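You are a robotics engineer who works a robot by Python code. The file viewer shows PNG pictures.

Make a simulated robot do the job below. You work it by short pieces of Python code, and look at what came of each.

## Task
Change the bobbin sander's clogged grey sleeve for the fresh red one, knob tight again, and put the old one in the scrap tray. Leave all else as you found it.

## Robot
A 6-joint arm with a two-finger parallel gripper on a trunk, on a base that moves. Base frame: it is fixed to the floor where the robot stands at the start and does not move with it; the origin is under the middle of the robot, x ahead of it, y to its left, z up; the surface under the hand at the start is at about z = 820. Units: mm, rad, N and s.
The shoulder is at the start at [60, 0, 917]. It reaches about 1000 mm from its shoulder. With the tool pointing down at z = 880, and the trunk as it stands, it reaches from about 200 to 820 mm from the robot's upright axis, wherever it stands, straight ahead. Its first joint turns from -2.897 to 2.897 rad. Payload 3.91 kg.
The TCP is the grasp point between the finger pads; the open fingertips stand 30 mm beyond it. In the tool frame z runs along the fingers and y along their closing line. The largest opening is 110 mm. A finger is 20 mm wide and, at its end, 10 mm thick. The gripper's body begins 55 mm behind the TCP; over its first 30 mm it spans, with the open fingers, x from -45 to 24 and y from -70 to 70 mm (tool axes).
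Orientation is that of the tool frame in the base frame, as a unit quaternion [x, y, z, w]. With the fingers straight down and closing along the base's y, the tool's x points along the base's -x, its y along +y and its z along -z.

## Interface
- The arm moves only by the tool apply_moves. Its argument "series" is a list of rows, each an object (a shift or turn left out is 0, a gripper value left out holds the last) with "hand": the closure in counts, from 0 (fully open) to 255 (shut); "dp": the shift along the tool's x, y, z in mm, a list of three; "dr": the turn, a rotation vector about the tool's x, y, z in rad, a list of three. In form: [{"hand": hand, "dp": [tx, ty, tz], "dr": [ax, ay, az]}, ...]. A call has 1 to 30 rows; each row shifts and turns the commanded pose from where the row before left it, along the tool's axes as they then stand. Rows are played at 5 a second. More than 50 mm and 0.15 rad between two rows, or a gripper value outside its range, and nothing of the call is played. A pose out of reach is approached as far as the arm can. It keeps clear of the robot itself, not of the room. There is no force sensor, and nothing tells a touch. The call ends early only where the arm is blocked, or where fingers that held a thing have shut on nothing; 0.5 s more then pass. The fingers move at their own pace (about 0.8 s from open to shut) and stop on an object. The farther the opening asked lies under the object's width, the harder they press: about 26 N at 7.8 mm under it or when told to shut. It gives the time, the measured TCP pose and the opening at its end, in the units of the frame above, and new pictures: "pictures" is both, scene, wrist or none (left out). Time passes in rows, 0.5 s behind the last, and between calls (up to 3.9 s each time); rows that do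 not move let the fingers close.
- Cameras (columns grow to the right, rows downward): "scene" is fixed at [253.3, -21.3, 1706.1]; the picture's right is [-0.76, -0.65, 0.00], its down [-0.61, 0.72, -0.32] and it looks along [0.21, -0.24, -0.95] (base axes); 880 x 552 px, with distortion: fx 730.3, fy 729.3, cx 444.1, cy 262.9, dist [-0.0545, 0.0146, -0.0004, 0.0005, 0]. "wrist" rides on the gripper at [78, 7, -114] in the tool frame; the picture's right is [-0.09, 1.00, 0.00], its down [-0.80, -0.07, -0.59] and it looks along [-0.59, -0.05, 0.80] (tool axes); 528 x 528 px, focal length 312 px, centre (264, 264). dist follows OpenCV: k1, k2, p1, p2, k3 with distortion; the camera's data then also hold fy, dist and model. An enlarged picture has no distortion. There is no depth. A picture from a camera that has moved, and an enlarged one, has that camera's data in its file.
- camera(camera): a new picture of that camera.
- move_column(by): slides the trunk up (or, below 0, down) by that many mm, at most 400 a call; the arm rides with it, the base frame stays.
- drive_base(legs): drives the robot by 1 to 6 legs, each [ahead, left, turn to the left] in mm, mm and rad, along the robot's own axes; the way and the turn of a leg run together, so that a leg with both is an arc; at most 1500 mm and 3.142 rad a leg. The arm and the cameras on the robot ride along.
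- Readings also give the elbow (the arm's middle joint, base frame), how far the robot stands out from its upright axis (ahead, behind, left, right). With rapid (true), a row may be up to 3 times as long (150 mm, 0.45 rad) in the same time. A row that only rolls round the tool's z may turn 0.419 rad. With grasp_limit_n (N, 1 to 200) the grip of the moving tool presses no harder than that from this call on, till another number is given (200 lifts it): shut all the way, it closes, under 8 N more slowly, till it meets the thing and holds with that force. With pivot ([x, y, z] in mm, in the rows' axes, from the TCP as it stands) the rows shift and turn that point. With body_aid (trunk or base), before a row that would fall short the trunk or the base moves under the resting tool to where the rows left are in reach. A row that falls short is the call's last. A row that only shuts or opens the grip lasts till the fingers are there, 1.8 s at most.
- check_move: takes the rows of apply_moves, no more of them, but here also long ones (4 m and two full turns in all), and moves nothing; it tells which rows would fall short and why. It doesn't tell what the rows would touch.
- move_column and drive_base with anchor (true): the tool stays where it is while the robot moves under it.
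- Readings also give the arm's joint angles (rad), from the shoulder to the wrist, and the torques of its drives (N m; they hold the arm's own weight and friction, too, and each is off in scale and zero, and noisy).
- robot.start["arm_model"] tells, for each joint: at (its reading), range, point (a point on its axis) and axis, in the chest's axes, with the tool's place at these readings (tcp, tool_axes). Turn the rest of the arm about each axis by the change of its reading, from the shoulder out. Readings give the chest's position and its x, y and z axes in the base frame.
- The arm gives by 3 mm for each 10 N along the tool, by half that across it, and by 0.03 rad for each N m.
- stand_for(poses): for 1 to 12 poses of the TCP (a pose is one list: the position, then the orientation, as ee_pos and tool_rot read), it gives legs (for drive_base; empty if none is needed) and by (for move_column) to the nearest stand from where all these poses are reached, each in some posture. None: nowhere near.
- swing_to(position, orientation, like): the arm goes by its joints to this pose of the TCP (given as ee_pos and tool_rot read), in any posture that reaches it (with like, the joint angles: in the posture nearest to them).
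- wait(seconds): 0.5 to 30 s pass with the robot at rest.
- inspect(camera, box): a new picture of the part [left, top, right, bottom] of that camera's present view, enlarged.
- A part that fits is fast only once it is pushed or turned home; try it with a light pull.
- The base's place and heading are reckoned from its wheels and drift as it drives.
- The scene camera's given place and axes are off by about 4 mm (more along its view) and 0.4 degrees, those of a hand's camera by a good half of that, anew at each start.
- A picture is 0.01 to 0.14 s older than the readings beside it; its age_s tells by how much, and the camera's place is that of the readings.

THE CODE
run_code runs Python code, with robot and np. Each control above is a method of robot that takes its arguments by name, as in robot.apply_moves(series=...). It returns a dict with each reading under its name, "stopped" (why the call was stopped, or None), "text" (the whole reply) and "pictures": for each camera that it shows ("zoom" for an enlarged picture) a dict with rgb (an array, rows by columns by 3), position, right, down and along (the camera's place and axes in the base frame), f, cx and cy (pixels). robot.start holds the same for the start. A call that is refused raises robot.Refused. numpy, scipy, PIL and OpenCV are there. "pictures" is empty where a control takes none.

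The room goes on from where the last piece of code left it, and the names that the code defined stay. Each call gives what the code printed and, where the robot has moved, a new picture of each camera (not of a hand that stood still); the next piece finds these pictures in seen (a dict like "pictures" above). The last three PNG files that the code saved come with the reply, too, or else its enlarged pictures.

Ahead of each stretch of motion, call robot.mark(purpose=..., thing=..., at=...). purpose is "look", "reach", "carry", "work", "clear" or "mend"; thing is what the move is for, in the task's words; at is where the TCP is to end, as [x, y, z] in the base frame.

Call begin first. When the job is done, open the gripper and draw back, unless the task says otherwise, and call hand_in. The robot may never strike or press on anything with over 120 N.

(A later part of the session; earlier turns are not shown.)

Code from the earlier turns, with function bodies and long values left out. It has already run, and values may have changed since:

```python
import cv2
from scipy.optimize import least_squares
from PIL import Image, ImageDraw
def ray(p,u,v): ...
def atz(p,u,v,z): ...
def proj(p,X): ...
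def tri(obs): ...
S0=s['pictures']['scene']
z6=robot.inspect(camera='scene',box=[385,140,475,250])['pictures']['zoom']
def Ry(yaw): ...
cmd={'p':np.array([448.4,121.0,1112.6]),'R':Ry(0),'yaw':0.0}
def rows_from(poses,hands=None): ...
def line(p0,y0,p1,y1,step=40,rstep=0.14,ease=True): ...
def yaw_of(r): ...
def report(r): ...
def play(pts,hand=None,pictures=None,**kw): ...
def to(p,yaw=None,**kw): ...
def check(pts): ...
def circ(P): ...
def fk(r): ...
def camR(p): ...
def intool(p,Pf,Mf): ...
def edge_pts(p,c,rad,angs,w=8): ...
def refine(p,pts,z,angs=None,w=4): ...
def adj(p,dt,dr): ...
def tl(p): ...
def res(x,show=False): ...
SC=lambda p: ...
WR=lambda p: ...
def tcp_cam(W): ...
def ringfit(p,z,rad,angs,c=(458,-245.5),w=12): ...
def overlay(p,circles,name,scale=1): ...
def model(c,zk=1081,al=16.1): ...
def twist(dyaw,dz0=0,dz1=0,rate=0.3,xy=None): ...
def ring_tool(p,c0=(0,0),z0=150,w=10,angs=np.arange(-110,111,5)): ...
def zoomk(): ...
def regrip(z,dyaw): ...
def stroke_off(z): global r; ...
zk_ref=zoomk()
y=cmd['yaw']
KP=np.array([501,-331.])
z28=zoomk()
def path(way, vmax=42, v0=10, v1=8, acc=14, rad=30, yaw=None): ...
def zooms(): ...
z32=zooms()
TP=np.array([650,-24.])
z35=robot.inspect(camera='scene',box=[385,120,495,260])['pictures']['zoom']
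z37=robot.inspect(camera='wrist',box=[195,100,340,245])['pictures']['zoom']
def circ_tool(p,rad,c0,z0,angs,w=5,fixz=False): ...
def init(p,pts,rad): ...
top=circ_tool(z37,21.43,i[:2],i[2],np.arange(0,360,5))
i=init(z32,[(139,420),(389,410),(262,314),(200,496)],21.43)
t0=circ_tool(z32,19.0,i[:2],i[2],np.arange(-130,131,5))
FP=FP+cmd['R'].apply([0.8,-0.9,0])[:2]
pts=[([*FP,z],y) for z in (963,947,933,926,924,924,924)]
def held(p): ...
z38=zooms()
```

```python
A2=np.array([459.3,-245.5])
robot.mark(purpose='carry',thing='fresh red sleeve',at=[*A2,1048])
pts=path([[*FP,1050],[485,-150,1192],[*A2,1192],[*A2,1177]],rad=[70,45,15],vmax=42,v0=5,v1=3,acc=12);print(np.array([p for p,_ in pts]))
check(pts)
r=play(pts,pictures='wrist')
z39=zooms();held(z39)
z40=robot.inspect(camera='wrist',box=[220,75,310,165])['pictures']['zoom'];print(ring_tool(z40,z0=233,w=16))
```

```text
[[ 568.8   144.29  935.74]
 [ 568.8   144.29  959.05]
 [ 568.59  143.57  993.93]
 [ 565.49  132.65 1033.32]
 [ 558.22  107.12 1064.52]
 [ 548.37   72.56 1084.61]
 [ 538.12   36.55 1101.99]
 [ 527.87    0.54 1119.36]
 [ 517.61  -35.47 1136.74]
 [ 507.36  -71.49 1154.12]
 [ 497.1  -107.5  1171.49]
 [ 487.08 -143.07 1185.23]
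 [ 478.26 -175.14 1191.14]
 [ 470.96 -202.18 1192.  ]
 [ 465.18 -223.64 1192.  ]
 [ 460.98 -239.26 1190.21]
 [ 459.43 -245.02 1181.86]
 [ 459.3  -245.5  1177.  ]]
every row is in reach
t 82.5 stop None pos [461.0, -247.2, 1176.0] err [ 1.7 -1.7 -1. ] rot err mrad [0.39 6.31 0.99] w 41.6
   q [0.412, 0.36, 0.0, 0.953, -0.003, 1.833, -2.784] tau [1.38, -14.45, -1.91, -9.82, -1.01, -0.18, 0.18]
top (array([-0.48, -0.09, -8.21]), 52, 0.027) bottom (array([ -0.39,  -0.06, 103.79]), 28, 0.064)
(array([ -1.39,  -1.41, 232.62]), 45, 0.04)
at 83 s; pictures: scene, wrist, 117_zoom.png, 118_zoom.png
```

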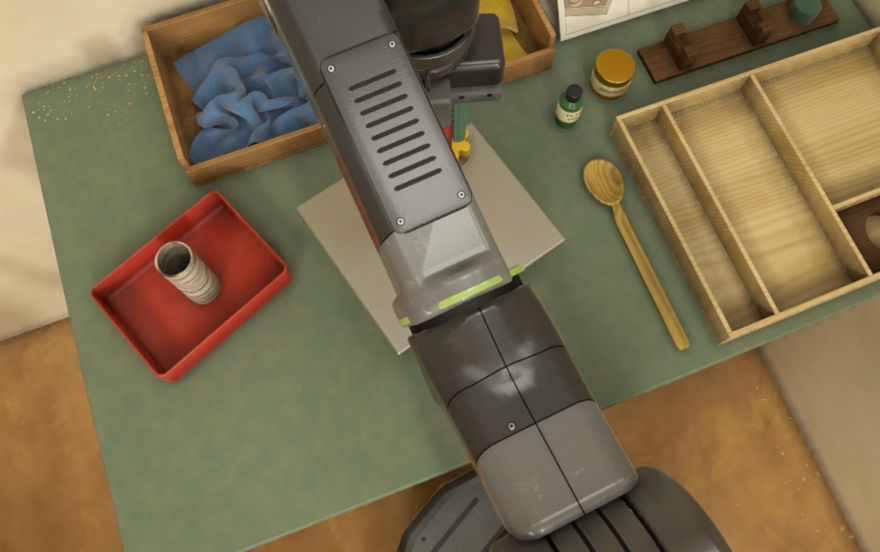

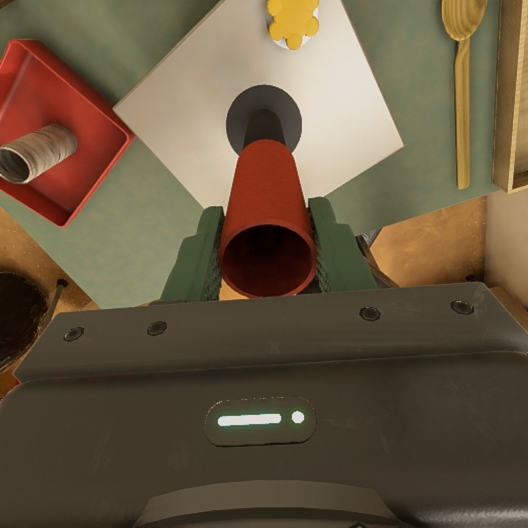

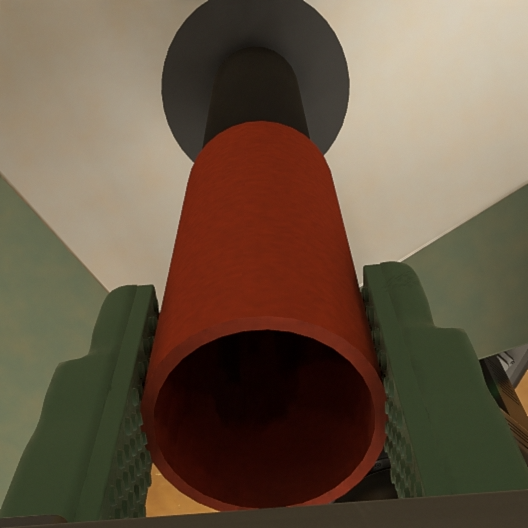

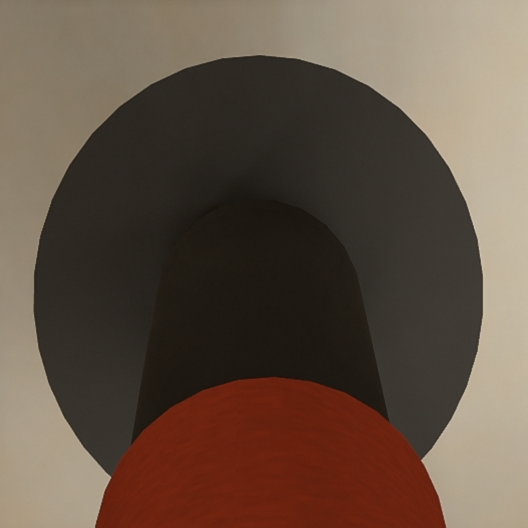

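```python
A2=A2+cmd['R'].apply([-0.8,-1.0,0])[:2];print(A2)
r=play([([*A2,z],y) for z in (1172,1166,1162,1159,1156,1153,1150)],pictures='wrist')
z39=zooms();held(z39)
z40=robot.inspect(camera='wrist',box=[215,75,315,175])['pictures']['zoom'];print(ring_tool(z40,z0=206,w=16))
```

```text
[ 459.42 -244.22]
t 84.2 stop None pos [459.7, -244.5, 1150.1] err [ 0.28 -0.28  0.1 ] rot err mrad [-5.56  2.25 -2.72] w 41.6
   q [0.407, 0.349, 0.0, 1.038, -0.007, 1.754, -2.78] tau [0.83, -14.32, -1.68, -9.51, -0.64, 0.22, 0.11]
top (array([-0.47, -0.09, -8.21]), 53, 0.025) bottom (array([ -0.38,  -0.08, 103.79]), 28, 0.01)
(array([ -0.43,  -0.28, 206.73]), 45, 0.041)
at 84 s; pictures: scene, wrist, 121_zoom.png, 122_zoom.png
```

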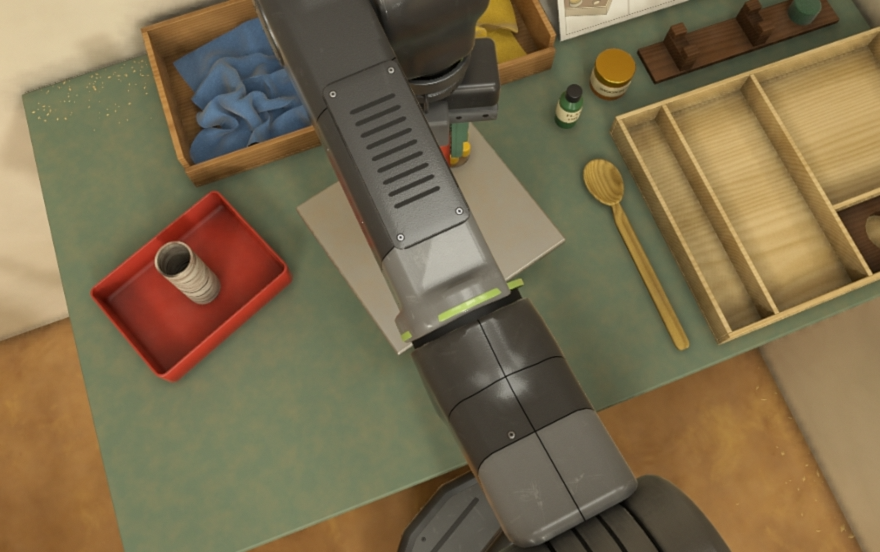

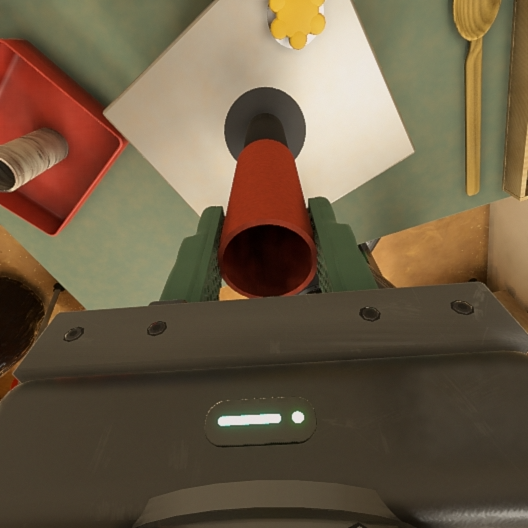

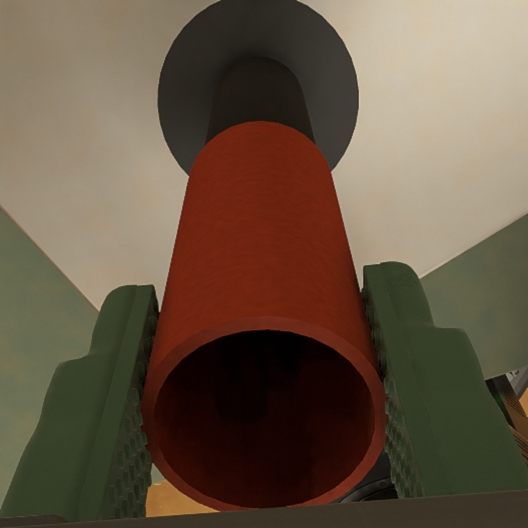

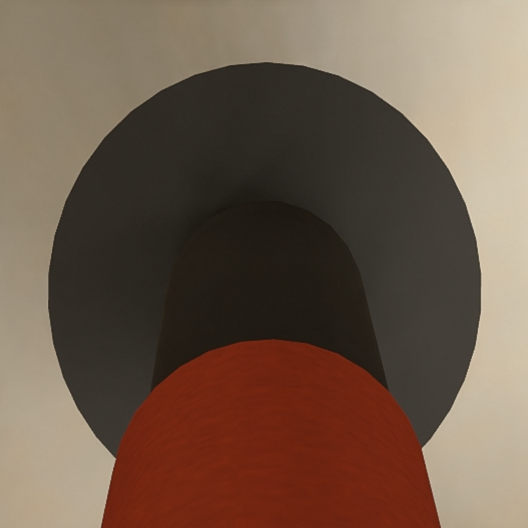

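```python
A2=np.array([459.4,-245.2])
robot.mark(purpose='work',thing='fresh red sleeve',at=[*A2,1046])
r=play([([*A2,z],y) for z in (1144,1134,1121,1107,1093,1080,1068,1059,1053,1049,1047,1045.5)],pictures='wrist')
z39=zooms();held(z39);print(ring_tool(z39,z0=104,angs=np.arange(-100,101,5)))
z41=robot.inspect(camera='wrist',box=[205,195,325,315])['pictures']['zoom']
```

```text
t 86.8 stop None pos [459.3, -245.6, 1048.3] err [-0.1 -0.4  2.8] rot err mrad [ 1.85 -0.75 -2.72] w 41.6
   q [0.412, 0.374, 0.0, 1.288, 0.002, 1.48, -2.784] tau [1.8, -11.32, -1.74, -5.95, -0.3, -0.1, 0.13]
top (array([-0.51, -0.07, -8.15]), 53, 0.003) bottom (array([ -0.51,  -0.07, 103.85]), 29, 0.0)
(array([ -0.64,   0.75, 104.68]), 41, 0.013)
at 87 s; pictures: scene, wrist, 125_zoom.png, 126_zoom.png
```

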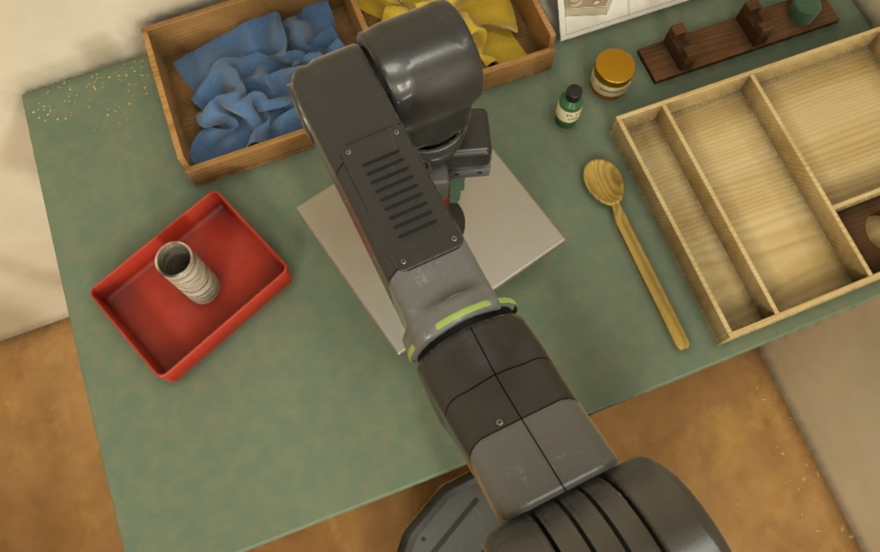

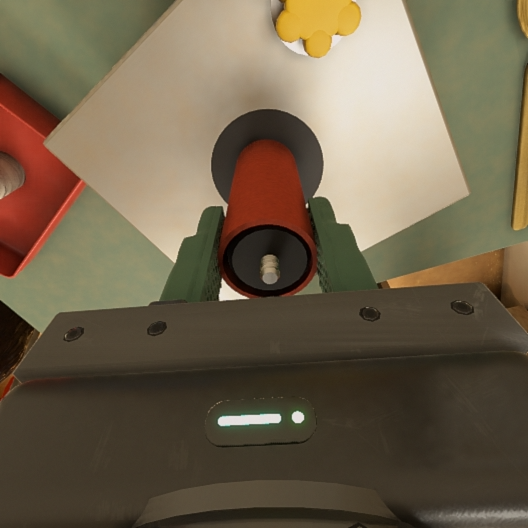

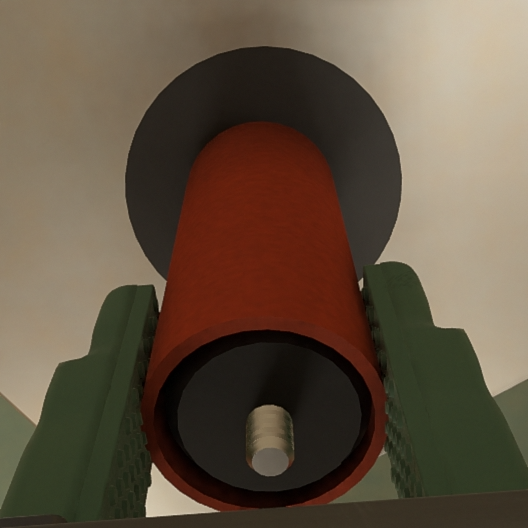

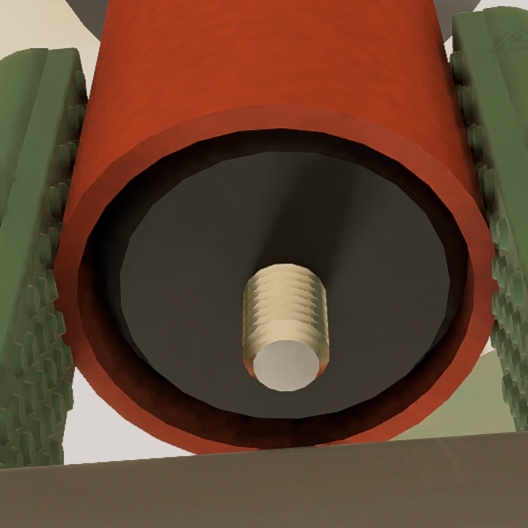

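```python
robot.mark(purpose='clear',thing='fresh red sleeve',at=[*A2,1047])
r=play([([*A2,1047.0],y)],hand=105)
robot.mark(purpose='reach',thing='knob',at=[*KP,984])
pts=path([[*A2,1115],[*KP,1115],[*KP,984]],rad=[22,45],v0=4,v1=2,vmax=34,acc=13);print(np.array([p for p,_ in pts]))
r=play(pts,pictures='wrist')
z42=zoomk()
def washer(p,z=40): return circ_tool(p,22.75,(-0.5,0.2),z,np.arange(-55,56,3),fixz=True,w=7)
def knob_c(p):
    a=p['rgb'].astype(float);hsv=cv2.cvtColor(p['rgb'],cv2.COLOR_RGB2HSV);m=(hsv[...,1]>150)&(hsv[...,0]>12)&(hsv[...,0]<30)
    m=cv2.morphologyEx(m.astype(np.uint8),cv2.MORPH_OPEN,np.ones((5,5)));m[:,:110]=0;m[:,410:]=0;m[:200]=0
    v,u=np.nonzero(m);return v.max(),u[v>v.max()-15].mean().round(1),u.min(),u.max()
print(knob_c(zk_ref),knob_c(z28),knob_c(z42))
```

```text
t 87.5 stop None pos [459.8, -244.8, 1046.2] err [ 0.4  0.4 -0.8] rot err mrad [ 2.6   1.1  -2.72] w 64.5
   q [0.41, 0.375, 0.0, 1.29, 0.002, 1.478, -2.782] tau [1.33, -14.24, -1.51, -9.11, -1.04, -0.17, 0.17]
[[ 459.4  -245.2  1057.21]
 [ 459.4  -245.2  1078.98]
 [ 461.61 -249.75 1108.99]
 [ 474.91 -277.2  1115.  ]
 [ 488.83 -305.91 1112.96]
 [ 499.18 -327.24 1093.11]
 [ 501.   -331.   1061.94]
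 [ 501.   -331.   1034.79]
 [ 501.   -331.   1013.42]
 [ 501.   -331.    997.84]
 [ 501.   -331.    988.04]
 [ 501.   -331.    984.  ]]
t 90.1 stop None pos [501.1, -332.5, 983.5] err [ 0.1 -1.5 -0.5] rot err mrad [ 2.6   1.1  -2.72] w 64.5
   q [0.525, 0.599, 0.0, 1.147, 0.002, 1.398, -2.899] tau [1.79, -19.56, -1.66, -9.36, -0.98, -0.14, 0.12]
(np.int64(527), np.float64(361.3), np.int64(138), np.int64(395)) (np.int64(493), np.float64(272.0), np.int64(143), np.int64(381)) (np.int64(496), np.float64(275.8), np.int64(147), np.int64(384))
at 90 s; pictures: scene, wrist, 130_zoom.png
```

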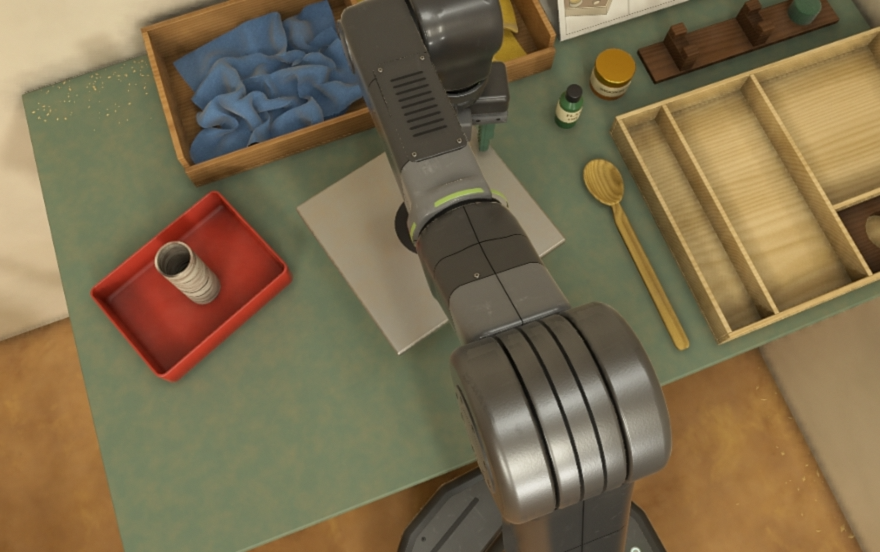

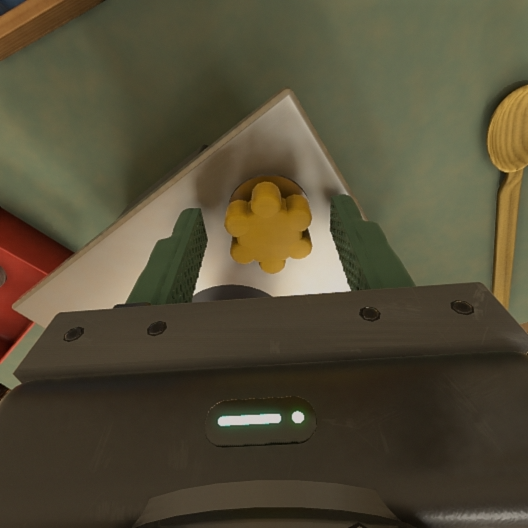

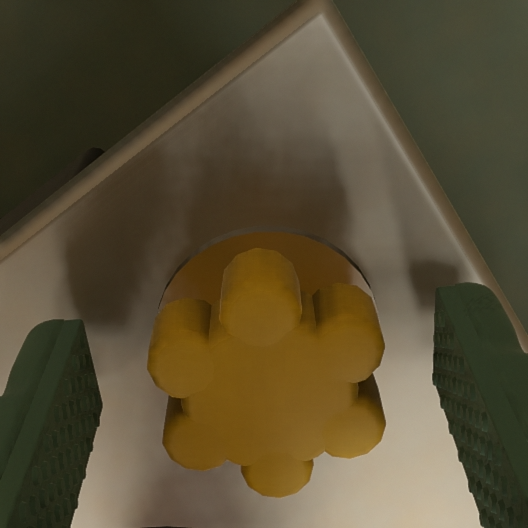

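```python
K2=KP+cmd['R'].apply([-1.6,1.1,0])[:2]
r=play([([*K2,984],y)]*2,hand=[125,255])
z43=zoomk();print(washer(zk_ref),washer(z43))
assert 39<r['gripper_width']<42.5
A3=np.array([458.9,-245.4])
robot.mark(purpose='carry',thing='knob',at=[*A3,1100])
pts=path([[*K2,1128],[*A3,1128],[*A3,1112]],rad=[45,15],v0=4,v1=2,vmax=34,acc=12);print(np.array([p for p,_ in pts]))
r=play(pts,pictures='wrist')
z44=zoomk();print(ring_tool(z44,z0=168),washer(z44))
```

```text
t 91.5 stop None pos [501.2, -330.0, 983.3] err [ 2.12  0.68 -0.7 ] rot err mrad [ 0.75  1.85 -2.72] w 40.4
   q [0.525, 0.595, 0.0, 1.152, 0.0, 1.395, -2.897] tau [1.27, -19.18, -1.71, -9.1, -0.97, -0.19, 0.14]
(array([ 0.53,  0.64, 40.  ]), 32, 0.139) (array([-1.48, -0.29, 40.  ]), 34, 0.048)
[[ 499.08 -330.68  993.79]
 [ 499.08 -330.68 1014.48]
 [ 499.08 -330.68 1045.09]
 [ 499.08 -330.68 1077.5 ]
 [ 496.71 -325.64 1109.05]
 [ 486.27 -303.49 1126.43]
 [ 475.31 -280.23 1128.  ]
 [ 466.62 -261.79 1128.  ]
 [ 460.61 -249.04 1124.48]
 [ 458.98 -245.57 1116.04]
 [ 458.9  -245.4  1112.  ]]
t 94.1 stop None pos [459.8, -244.7, 1112.2] err [0.9 0.7 0.2] rot err mrad [ 0.75  1.85 -2.72] w 40.4
   q [0.41, 0.351, 0.0, 1.14, 0.0, 1.651, -2.782] tau [1.45, -14.76, -1.47, -9.95, -1.03, -0.14, 0.14]
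(array([ -0.7 ,   1.02, 168.58]), 45, 0.024) (array([-0.32, -0.14, 40.  ]), 36, 0.044)
at 94 s; pictures: scene, wrist, 133_zoom.png, 135_zoom.png
```

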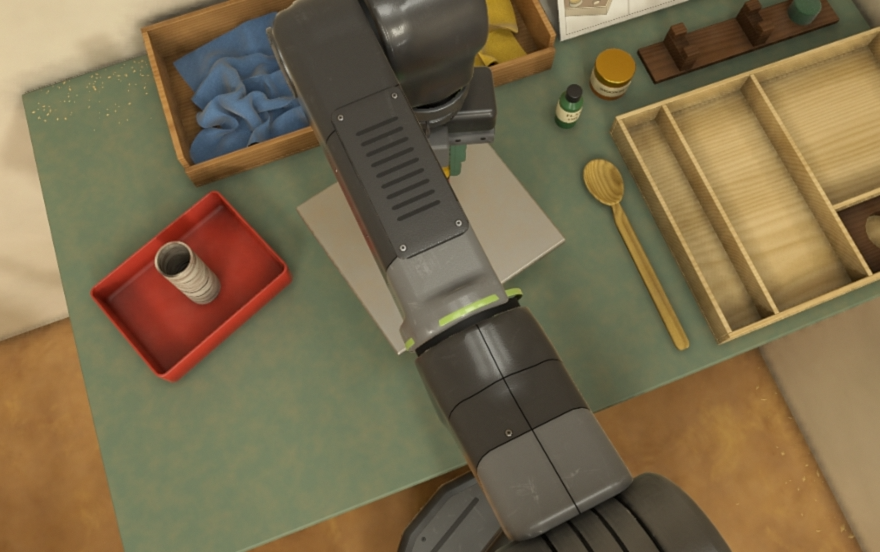

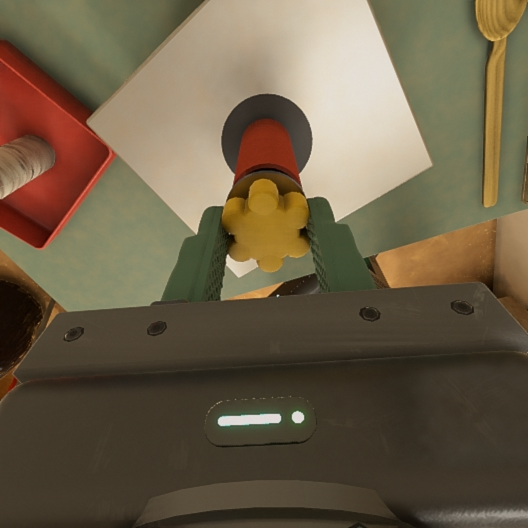

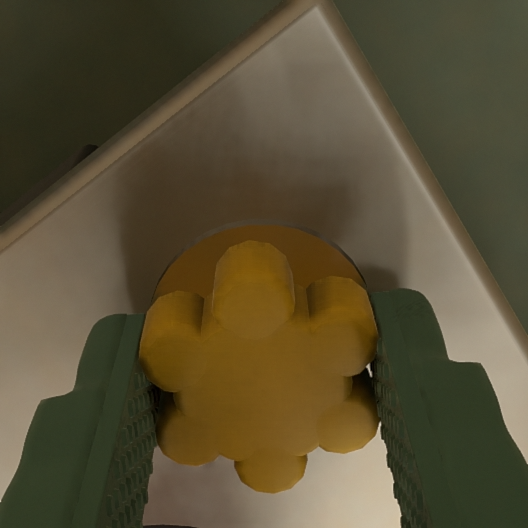

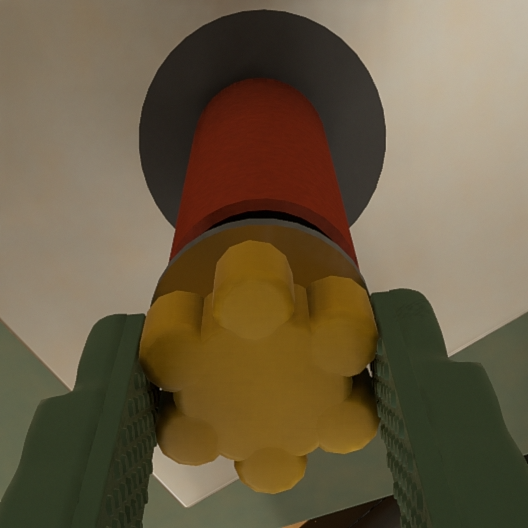

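```python
A4=A3+cmd['R'].apply([-0.3,1.0,0])[:2];print(A4)
r=play([([*A4,z],y) for z in (1110,1107.5,1105,1103,1101,1099.3)],pictures='wrist')
z45=zoomk();print(ring_tool(z45,z0=157),washer(z45))
```

```text
[ 457.99 -245.91]
t 95.5 stop None pos [457.9, -245.2, 1100.6] err [-0.09  0.71  1.3 ] rot err mrad [ 1.85 -0.75 -2.72] w 40.4
   q [0.415, 0.353, 0.0, 1.169, 0.002, 1.621, -2.787] tau [3.01, -13.07, -1.74, -9.95, -1.81, -0.56, 0.13]
(array([  0.05,  -0.14, 156.92]), 45, 0.004) (array([-0.28, -0.24, 40.  ]), 30, 0.034)
at 96 s; pictures: scene, wrist, 138_zoom.png
```

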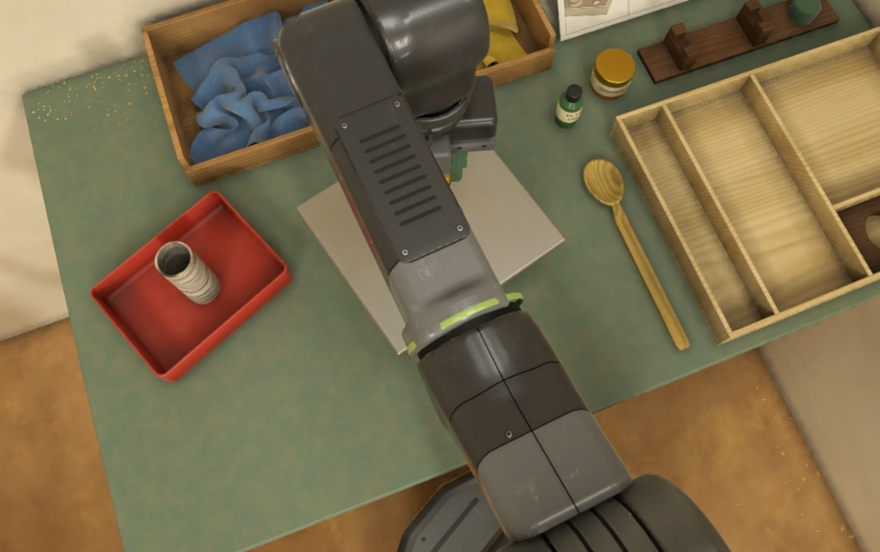

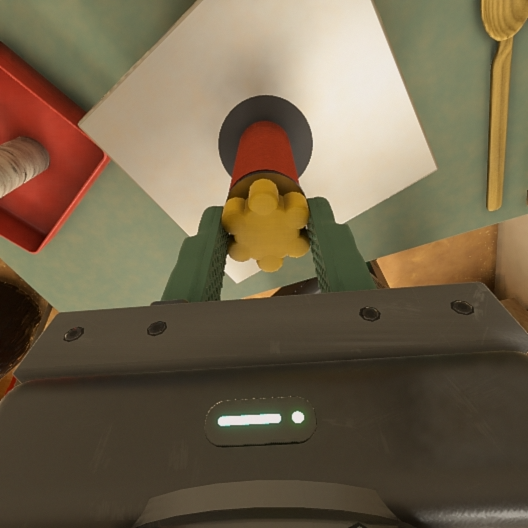

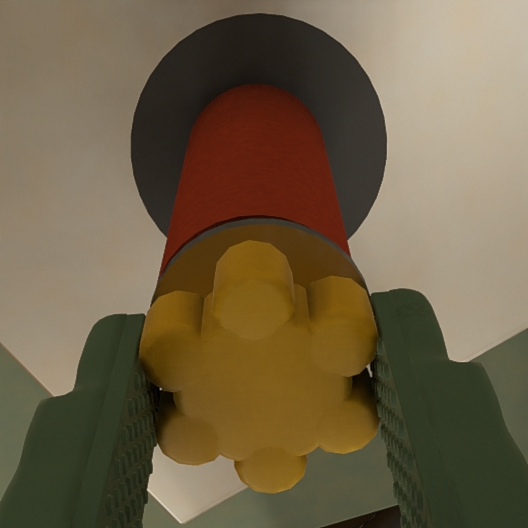

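```python
AX=np.array([458.8,-245.6])
robot.mark(purpose='work',thing='knob',at=[*AX,1096])
r=play(twist(np.radians(-300),-1.3,0,xy=AX,rate=0.34),pictures='wrist')
z46=zoomk();print(ring_tool(z46,z0=156),washer(z46))
```

```text
t 99.3 stop None pos [458.7, -246.1, 1099.2] err [-0.1 -0.5  1.2] rot err mrad [-0.28  1.98 -0.27] w 40.4
   q [0.412, 0.353, 0.0, 1.173, -0.002, 1.618, 2.447] tau [1.9, -12.91, -1.68, -7.72, -0.75, -0.03, 0.13]
(array([  0.18,  -0.26, 155.98]), 45, 0.048) (array([-0.25, -0.17, 40.  ]), 35, 0.035)
at 99 s; pictures: scene, wrist, 141_zoom.png
```

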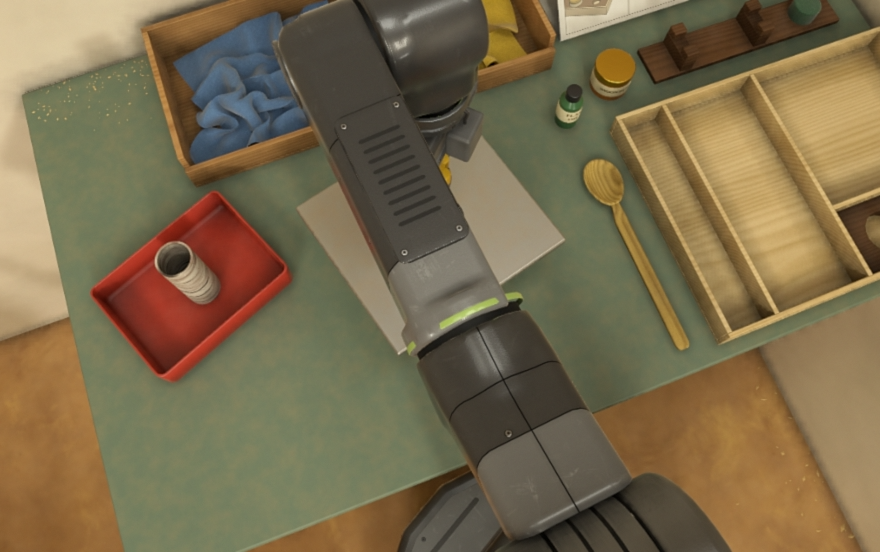

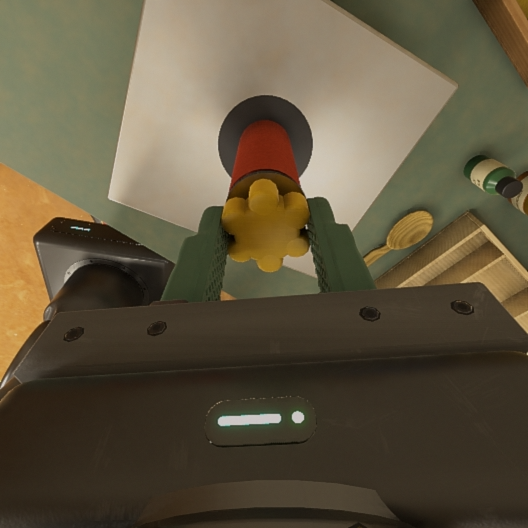

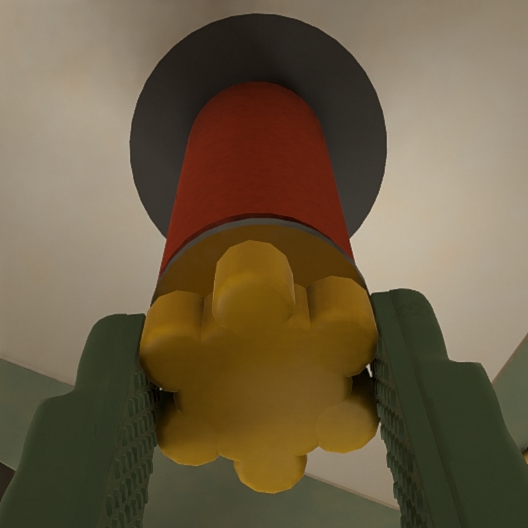

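```python
def back_and_grip(z):
    global r
    r=play([([*AX,z],cmd['yaw'])],hand=118)
    pts=twist(np.radians(300),0,0,rate=0.41)
    r=play(pts+[pts[-1]]*2,hand=[None]*(len(pts)+1)+[255])
    g=ring_tool(zoomk(),z0=z-944);print('gripped',g);return g[0]
for z in (1099.0,1098.0,1097.0):
    g0=back_and_grip(z)
    if not(39<r['gripper_width']<42) or abs(g0[0])>2: print('odd grip');break
    r=play(twist(np.radians(-300),-0.8,-0.6,rate=0.34))
    g=ring_tool(zoomk(),z0=z-945);print('turned',g)
    if r['stopped'] or r['joint torques'][6]>0.35 or r['gripper_width']>42 or g0[2]-g[0][2]<0.6: print('check');break
```

```text
t 100.2 stop None pos [458.7, -246.1, 1099.0] err [-0.1 -0.5  0. ] rot err mrad [ 1.42  4.24 -0.27] w 59.8
   q [0.412, 0.353, 0.0, 1.173, -0.002, 1.618, 2.449] tau [1.44, -14.57, -1.86, -9.8, -0.96, 0.03, 0.19]
t 104.7 stop None pos [459.0, -246.1, 1099.7] err [ 0.2 -0.5  0.7] rot err mrad [ 0.39  6.31 -5.33] w 40.6
   q [0.41, 0.354, 0.0, 1.169, -0.003, 1.623, -2.779] tau [-0.03, -13.13, -1.79, -9.48, -0.37, -0.27, 0.17]
gripped (array([  0.19,  -0.86, 156.31]), 45, 0.014)
t 108.5 stop None pos [458.9, -245.9, 1098.7] err [ 0.1 -0.3  1.1] rot err mrad [-4.24  1.42 -4.51] w 40.6
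   q [0.41, 0.349, 0.0, 1.178, -0.005, 1.613, 2.457] tau [1.16, -12.18, -1.89, -7.68, -0.24, 0.89, 0.2]
turned (array([ -0.03,  -0.79, 155.34]), 45, 0.016)
t 109.2 stop None pos [458.0, -246.7, 1097.3] err [-0.8 -1.1 -0.7] rot err mrad [-2.54  3.68 -6.49] w 59.5
   q [0.41, 0.349, 0.0, 1.182, -0.003, 1.611, 2.459] tau [1.66, -13.49, -1.63, -9.79, -1.04, -0.03, 0.12]
t 113.7 stop None pos [459.5, -247.5, 1097.6] err [ 0.7 -1.9 -0.4] rot err mrad [ 1.85 -0.75 -0.87] w 40.4
   q [0.414, 0.353, 0.0, 1.178, 0.0, 1.609, -2.786] tau [1.5, -14.1, -1.72, -10.07, -0.99, -0.04, 0.15]
gripped (array([ -0.91,  -0.23, 153.81]), 45, 0.005)
t 117.5 stop None pos [459.4, -246.7, 1096.4] err [ 0.6 -1.1 -0.2] rot err mrad [ 0.28 -1.98  1.71] w 40.7
   q [0.412, 0.351, 0.0, 1.182, 0.002, 1.607, 2.45] tau [0.68, -16.28, -1.65, -10.16, -0.89, 0.19, 0.15]
turned (array([ -1.03,  -0.26, 152.88]), 45, 0.053)
t 118.0 stop None pos [457.9, -244.9, 1097.2] err [-0.9  0.7  0.2] rot err mrad [ 0.28 -1.98 -0.27] w 59.9
   q [0.412, 0.349, 0.0, 1.18, 0.002, 1.611, 2.454] tau [1.13, -13.54, -1.7, -9.92, -0.92, 0.0, 0.1]
t 122.3 stop None pos [458.3, -245.5, 1097.3] err [-0.5  0.1  0.3] rot err mrad [ 1.5   3.71 -0.87] w 40.9
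   q [0.412, 0.353, 0.0, 1.176, 0.0, 1.614, -2.787] tau [1.18, -13.51, -1.66, -9.4, -0.94, -0.09, 0.22]
gripped (array([  0.7 ,  -0.55, 153.92]), 45, 0.025)
t 126.1 stop None pos [458.3, -246.0, 1097.1] err [-0.5 -0.4  1.5] rot err mrad [-4.52  3.41 -2.25] w 40.9
   q [0.41, 0.353, 0.0, 1.182, -0.005, 1.609, 2.456] tau [0.35, -11.81, -1.61, -8.86, -0.17, -0.01, 0.17]
turned (array([  0.71,  -0.57, 152.87]), 45, 0.014)
at 126 s; pictures: scene, wrist, 152_zoom.png, 155_zoom.png, 157_zoom.png
```

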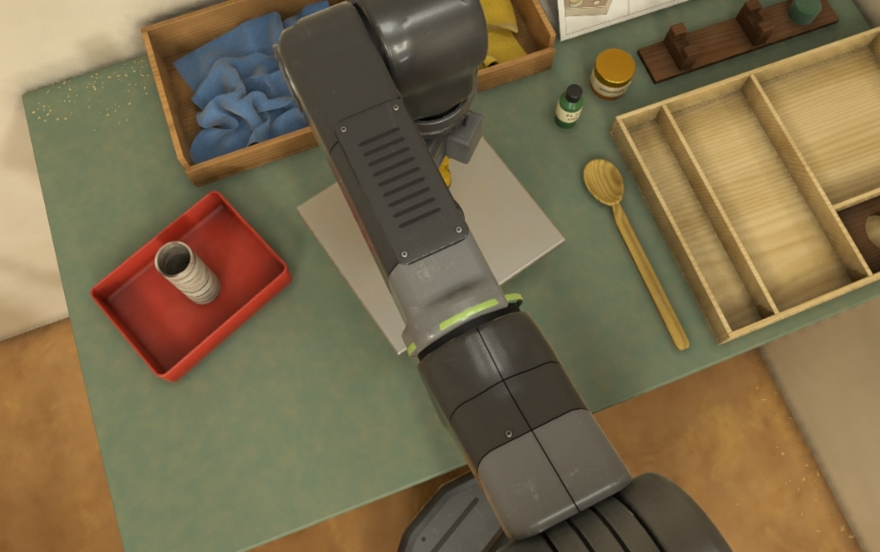

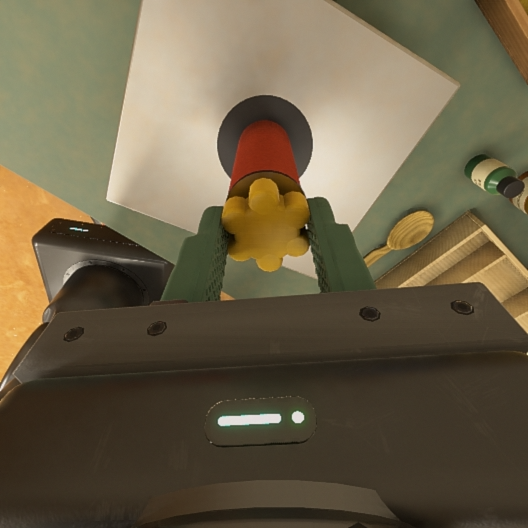

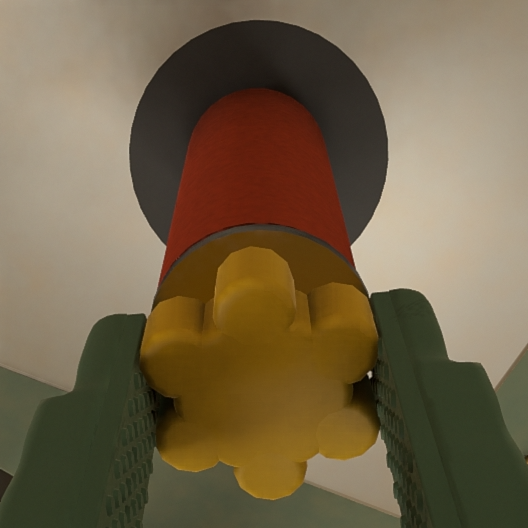

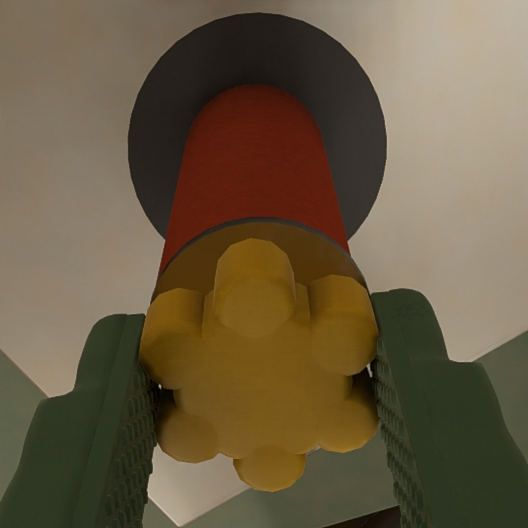

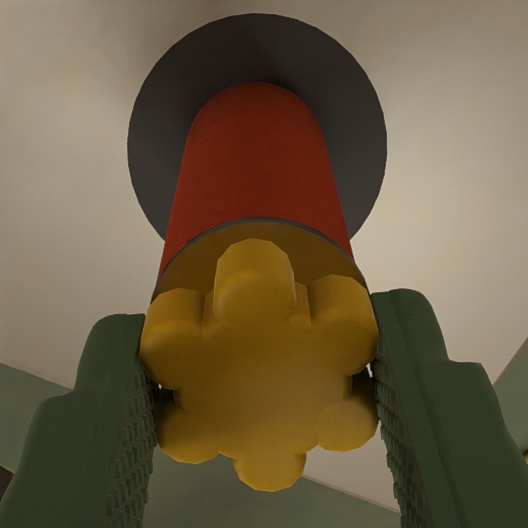

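```python
AX=np.array([458.8,-245.8])
g0=back_and_grip(1095.5)
r=play(twist(np.radians(-155),-0.7,0,rate=0.3));tot=155
def tight(r): return r['stopped'] or r['joint torques'][6]>0.55 or r['gripper_width']>42
while not tight(r) and tot<305:
    r=play(to(cmd['p'],cmd['yaw']-np.radians(20),rstep=0.12,ease=False));tot+=20;print(tot)
z47=zoomk();print(tot,ring_tool(z47,z0=151))
```

```text
t 126.8 stop None pos [460.0, -246.8, 1095.7] err [ 1.2 -1.   0.2] rot err mrad [ 4.52 -3.4  -4.51] w 58.8
   q [0.414, 0.354, 0.0, 1.18, 0.003, 1.607, 2.454] tau [1.71, -14.6, -1.45, -9.08, -0.85, -0.19, 0.08]
t 131.3 stop None pos [459.0, -245.9, 1095.7] err [ 0.2 -0.1  0.2] rot err mrad [-2.96  3.35 -2.72] w 40.5
   q [0.412, 0.353, 0.0, 1.182, -0.003, 1.607, -2.782] tau [0.97, -13.25, -1.33, -8.47, -0.91, -0.22, 0.15]
gripped (array([ -0.5 ,  -0.8 , 152.26]), 45, 0.009)
t 133.9 stop None pos [458.5, -246.1, 1096.3] err [-0.3 -0.3  1.5] rot err mrad [ 3.94 -0.66 -5.92] w 40.5
   q [0.415, 0.353, 0.0, 1.182, 0.003, 1.607, -0.077] tau [1.55, -12.7, -1.65, -9.93, -0.98, -0.51, 0.15]
t 134.9 stop None pos [458.5, -246.0, 1096.2] err [-0.3 -0.2  1.4] rot err mrad [ 3.77 -1.33 -6.45] w 40.5
   q [0.414, 0.351, 0.0, 1.183, 0.003, 1.606, 0.272] tau [1.22, -13.33, -1.58, -9.08, -0.85, -0.12, 0.17]
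175
t 135.8 stop None pos [458.6, -246.0, 1096.2] err [-0.2 -0.2  1.4] rot err mrad [ 2.5  -3.71 -5.82] w 40.5
   q [0.414, 0.353, 0.0, 1.183, 0.003, 1.606, 0.621] tau [1.74, -12.7, -1.71, -9.76, -1.16, -0.49, 0.21]
195
t 136.7 stop None pos [458.7, -245.9, 1096.1] err [-0.1 -0.1  1.3] rot err mrad [ 1.54 -1.27 -2.22] w 40.5
   q [0.415, 0.353, 0.0, 1.183, 0.003, 1.604, 0.965] tau [2.95, -13.31, -1.56, -9.6, -1.38, -0.44, 0.24]
215
t 137.6 stop None pos [458.8, -245.9, 1096.0] err [ 0.  -0.1  1.2] rot err mrad [ 1.08 -4.34  8.52] w 40.5
   q [0.414, 0.351, 0.0, 1.185, 0.003, 1.602, 1.306] tau [2.98, -14.69, -1.47, -9.3, -1.44, 0.04, 0.47]
235
t 138.5 stop None pos [458.5, -246.5, 1096.1] err [-0.3 -0.7  1.3] rot err mrad [-0.71 -2.74 17.56] w 43.1
   q [0.414, 0.351, 0.0, 1.185, 0.0, 1.602, 1.644] tau [1.41, -13.86, -1.28, -9.31, -0.74, -0.34, 0.96]
255
255 (array([  0.13,  -0.63, 151.58]), 45, 0.004)
at 138 s; pictures: scene, wrist, 161_zoom.png, 168_zoom.png
```

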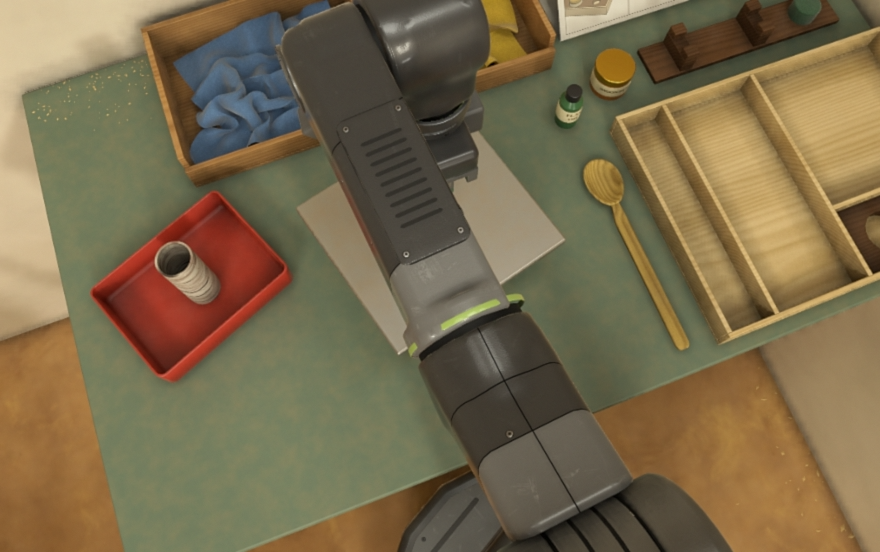

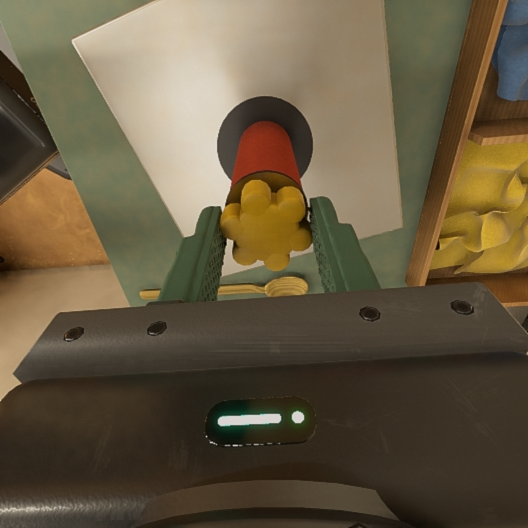

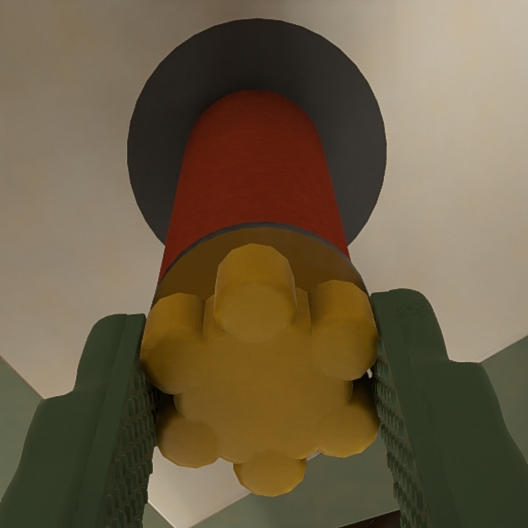

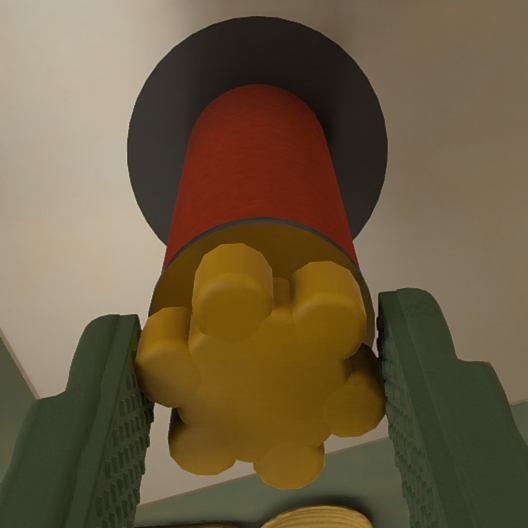

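```python
y=cmd['yaw']
robot.mark(purpose='clear',thing='knob',at=[430,-100,1165])
r=play([([*AX,1095.6],y)],hand=70)
pts=path([[*AX,1165],[430,-100,1165]],rad=[35],v0=5,v1=6,vmax=36,acc=13)
r=play(pts,hand=0,pictures='both')
e1=robot.inspect(camera='scene',box=[385,140,475,250])['pictures']['zoom']
Se=r['pictures']['scene']
im=Image.new('RGB',(880,548));im.paste(Image.fromarray(z6['rgb'][:,220:660]),(0,0));im.paste(Image.fromarray(e1['rgb'][:,220:660]),(440,0));im.save('d.png')
Image.fromarray(np.clip(np.abs(Se['rgb'].astype(int)-S0['rgb'])*3,0,255).astype(np.uint8)).save('e.png')
```

```text
t 139.5 stop None pos [459.0, -245.9, 1097.2] err [ 0.2 -0.1  1.6] rot err mrad [ 2.74 -0.71 -5.77] w 80.0
   q [0.414, 0.351, 0.0, 1.182, 0.002, 1.607, 1.669] tau [1.29, -13.4, -1.41, -9.7, -0.93, 0.03, 0.1]
t 142.3 stop None pos [431.0, -100.9, 1165.1] err [ 1.  -0.9  0.1] rot err mrad [ 2.74 -0.71 -5.77] w 109.9
   q [0.094, 0.15, 0.0, 1.223, 0.002, 1.766, 1.988] tau [1.02, -9.44, -1.49, -9.96, -0.92, -0.07, 0.1]
at 142 s; pictures: scene, wrist, d.png, e.png
```

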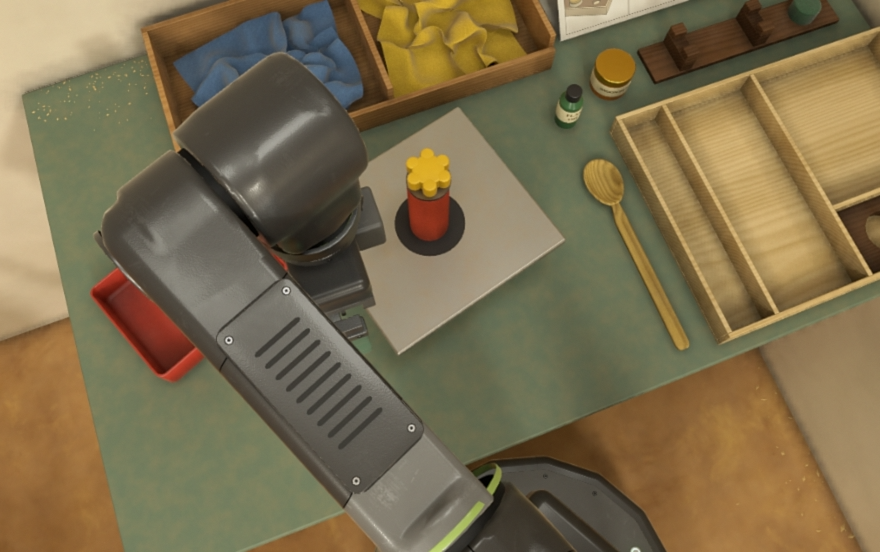

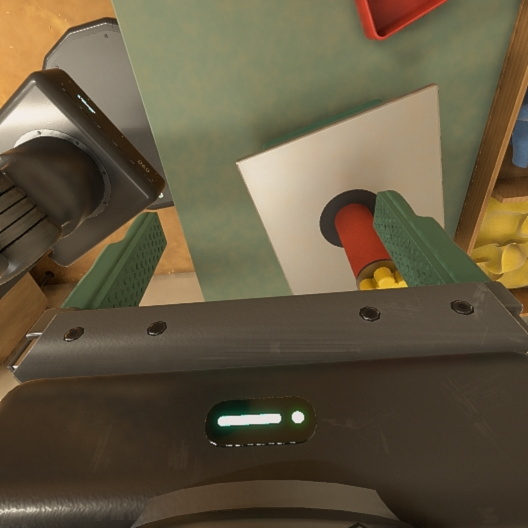

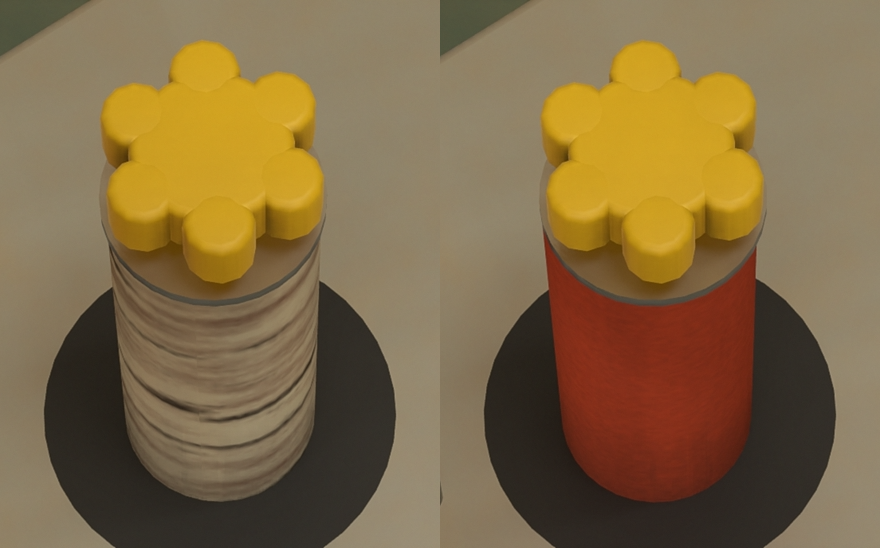

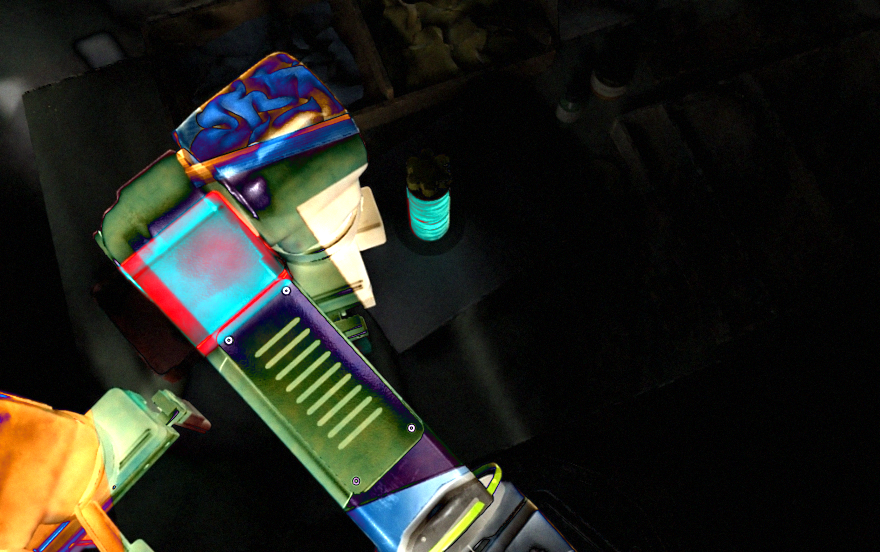

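Request:
hand_in()

```text
Handed in.
```

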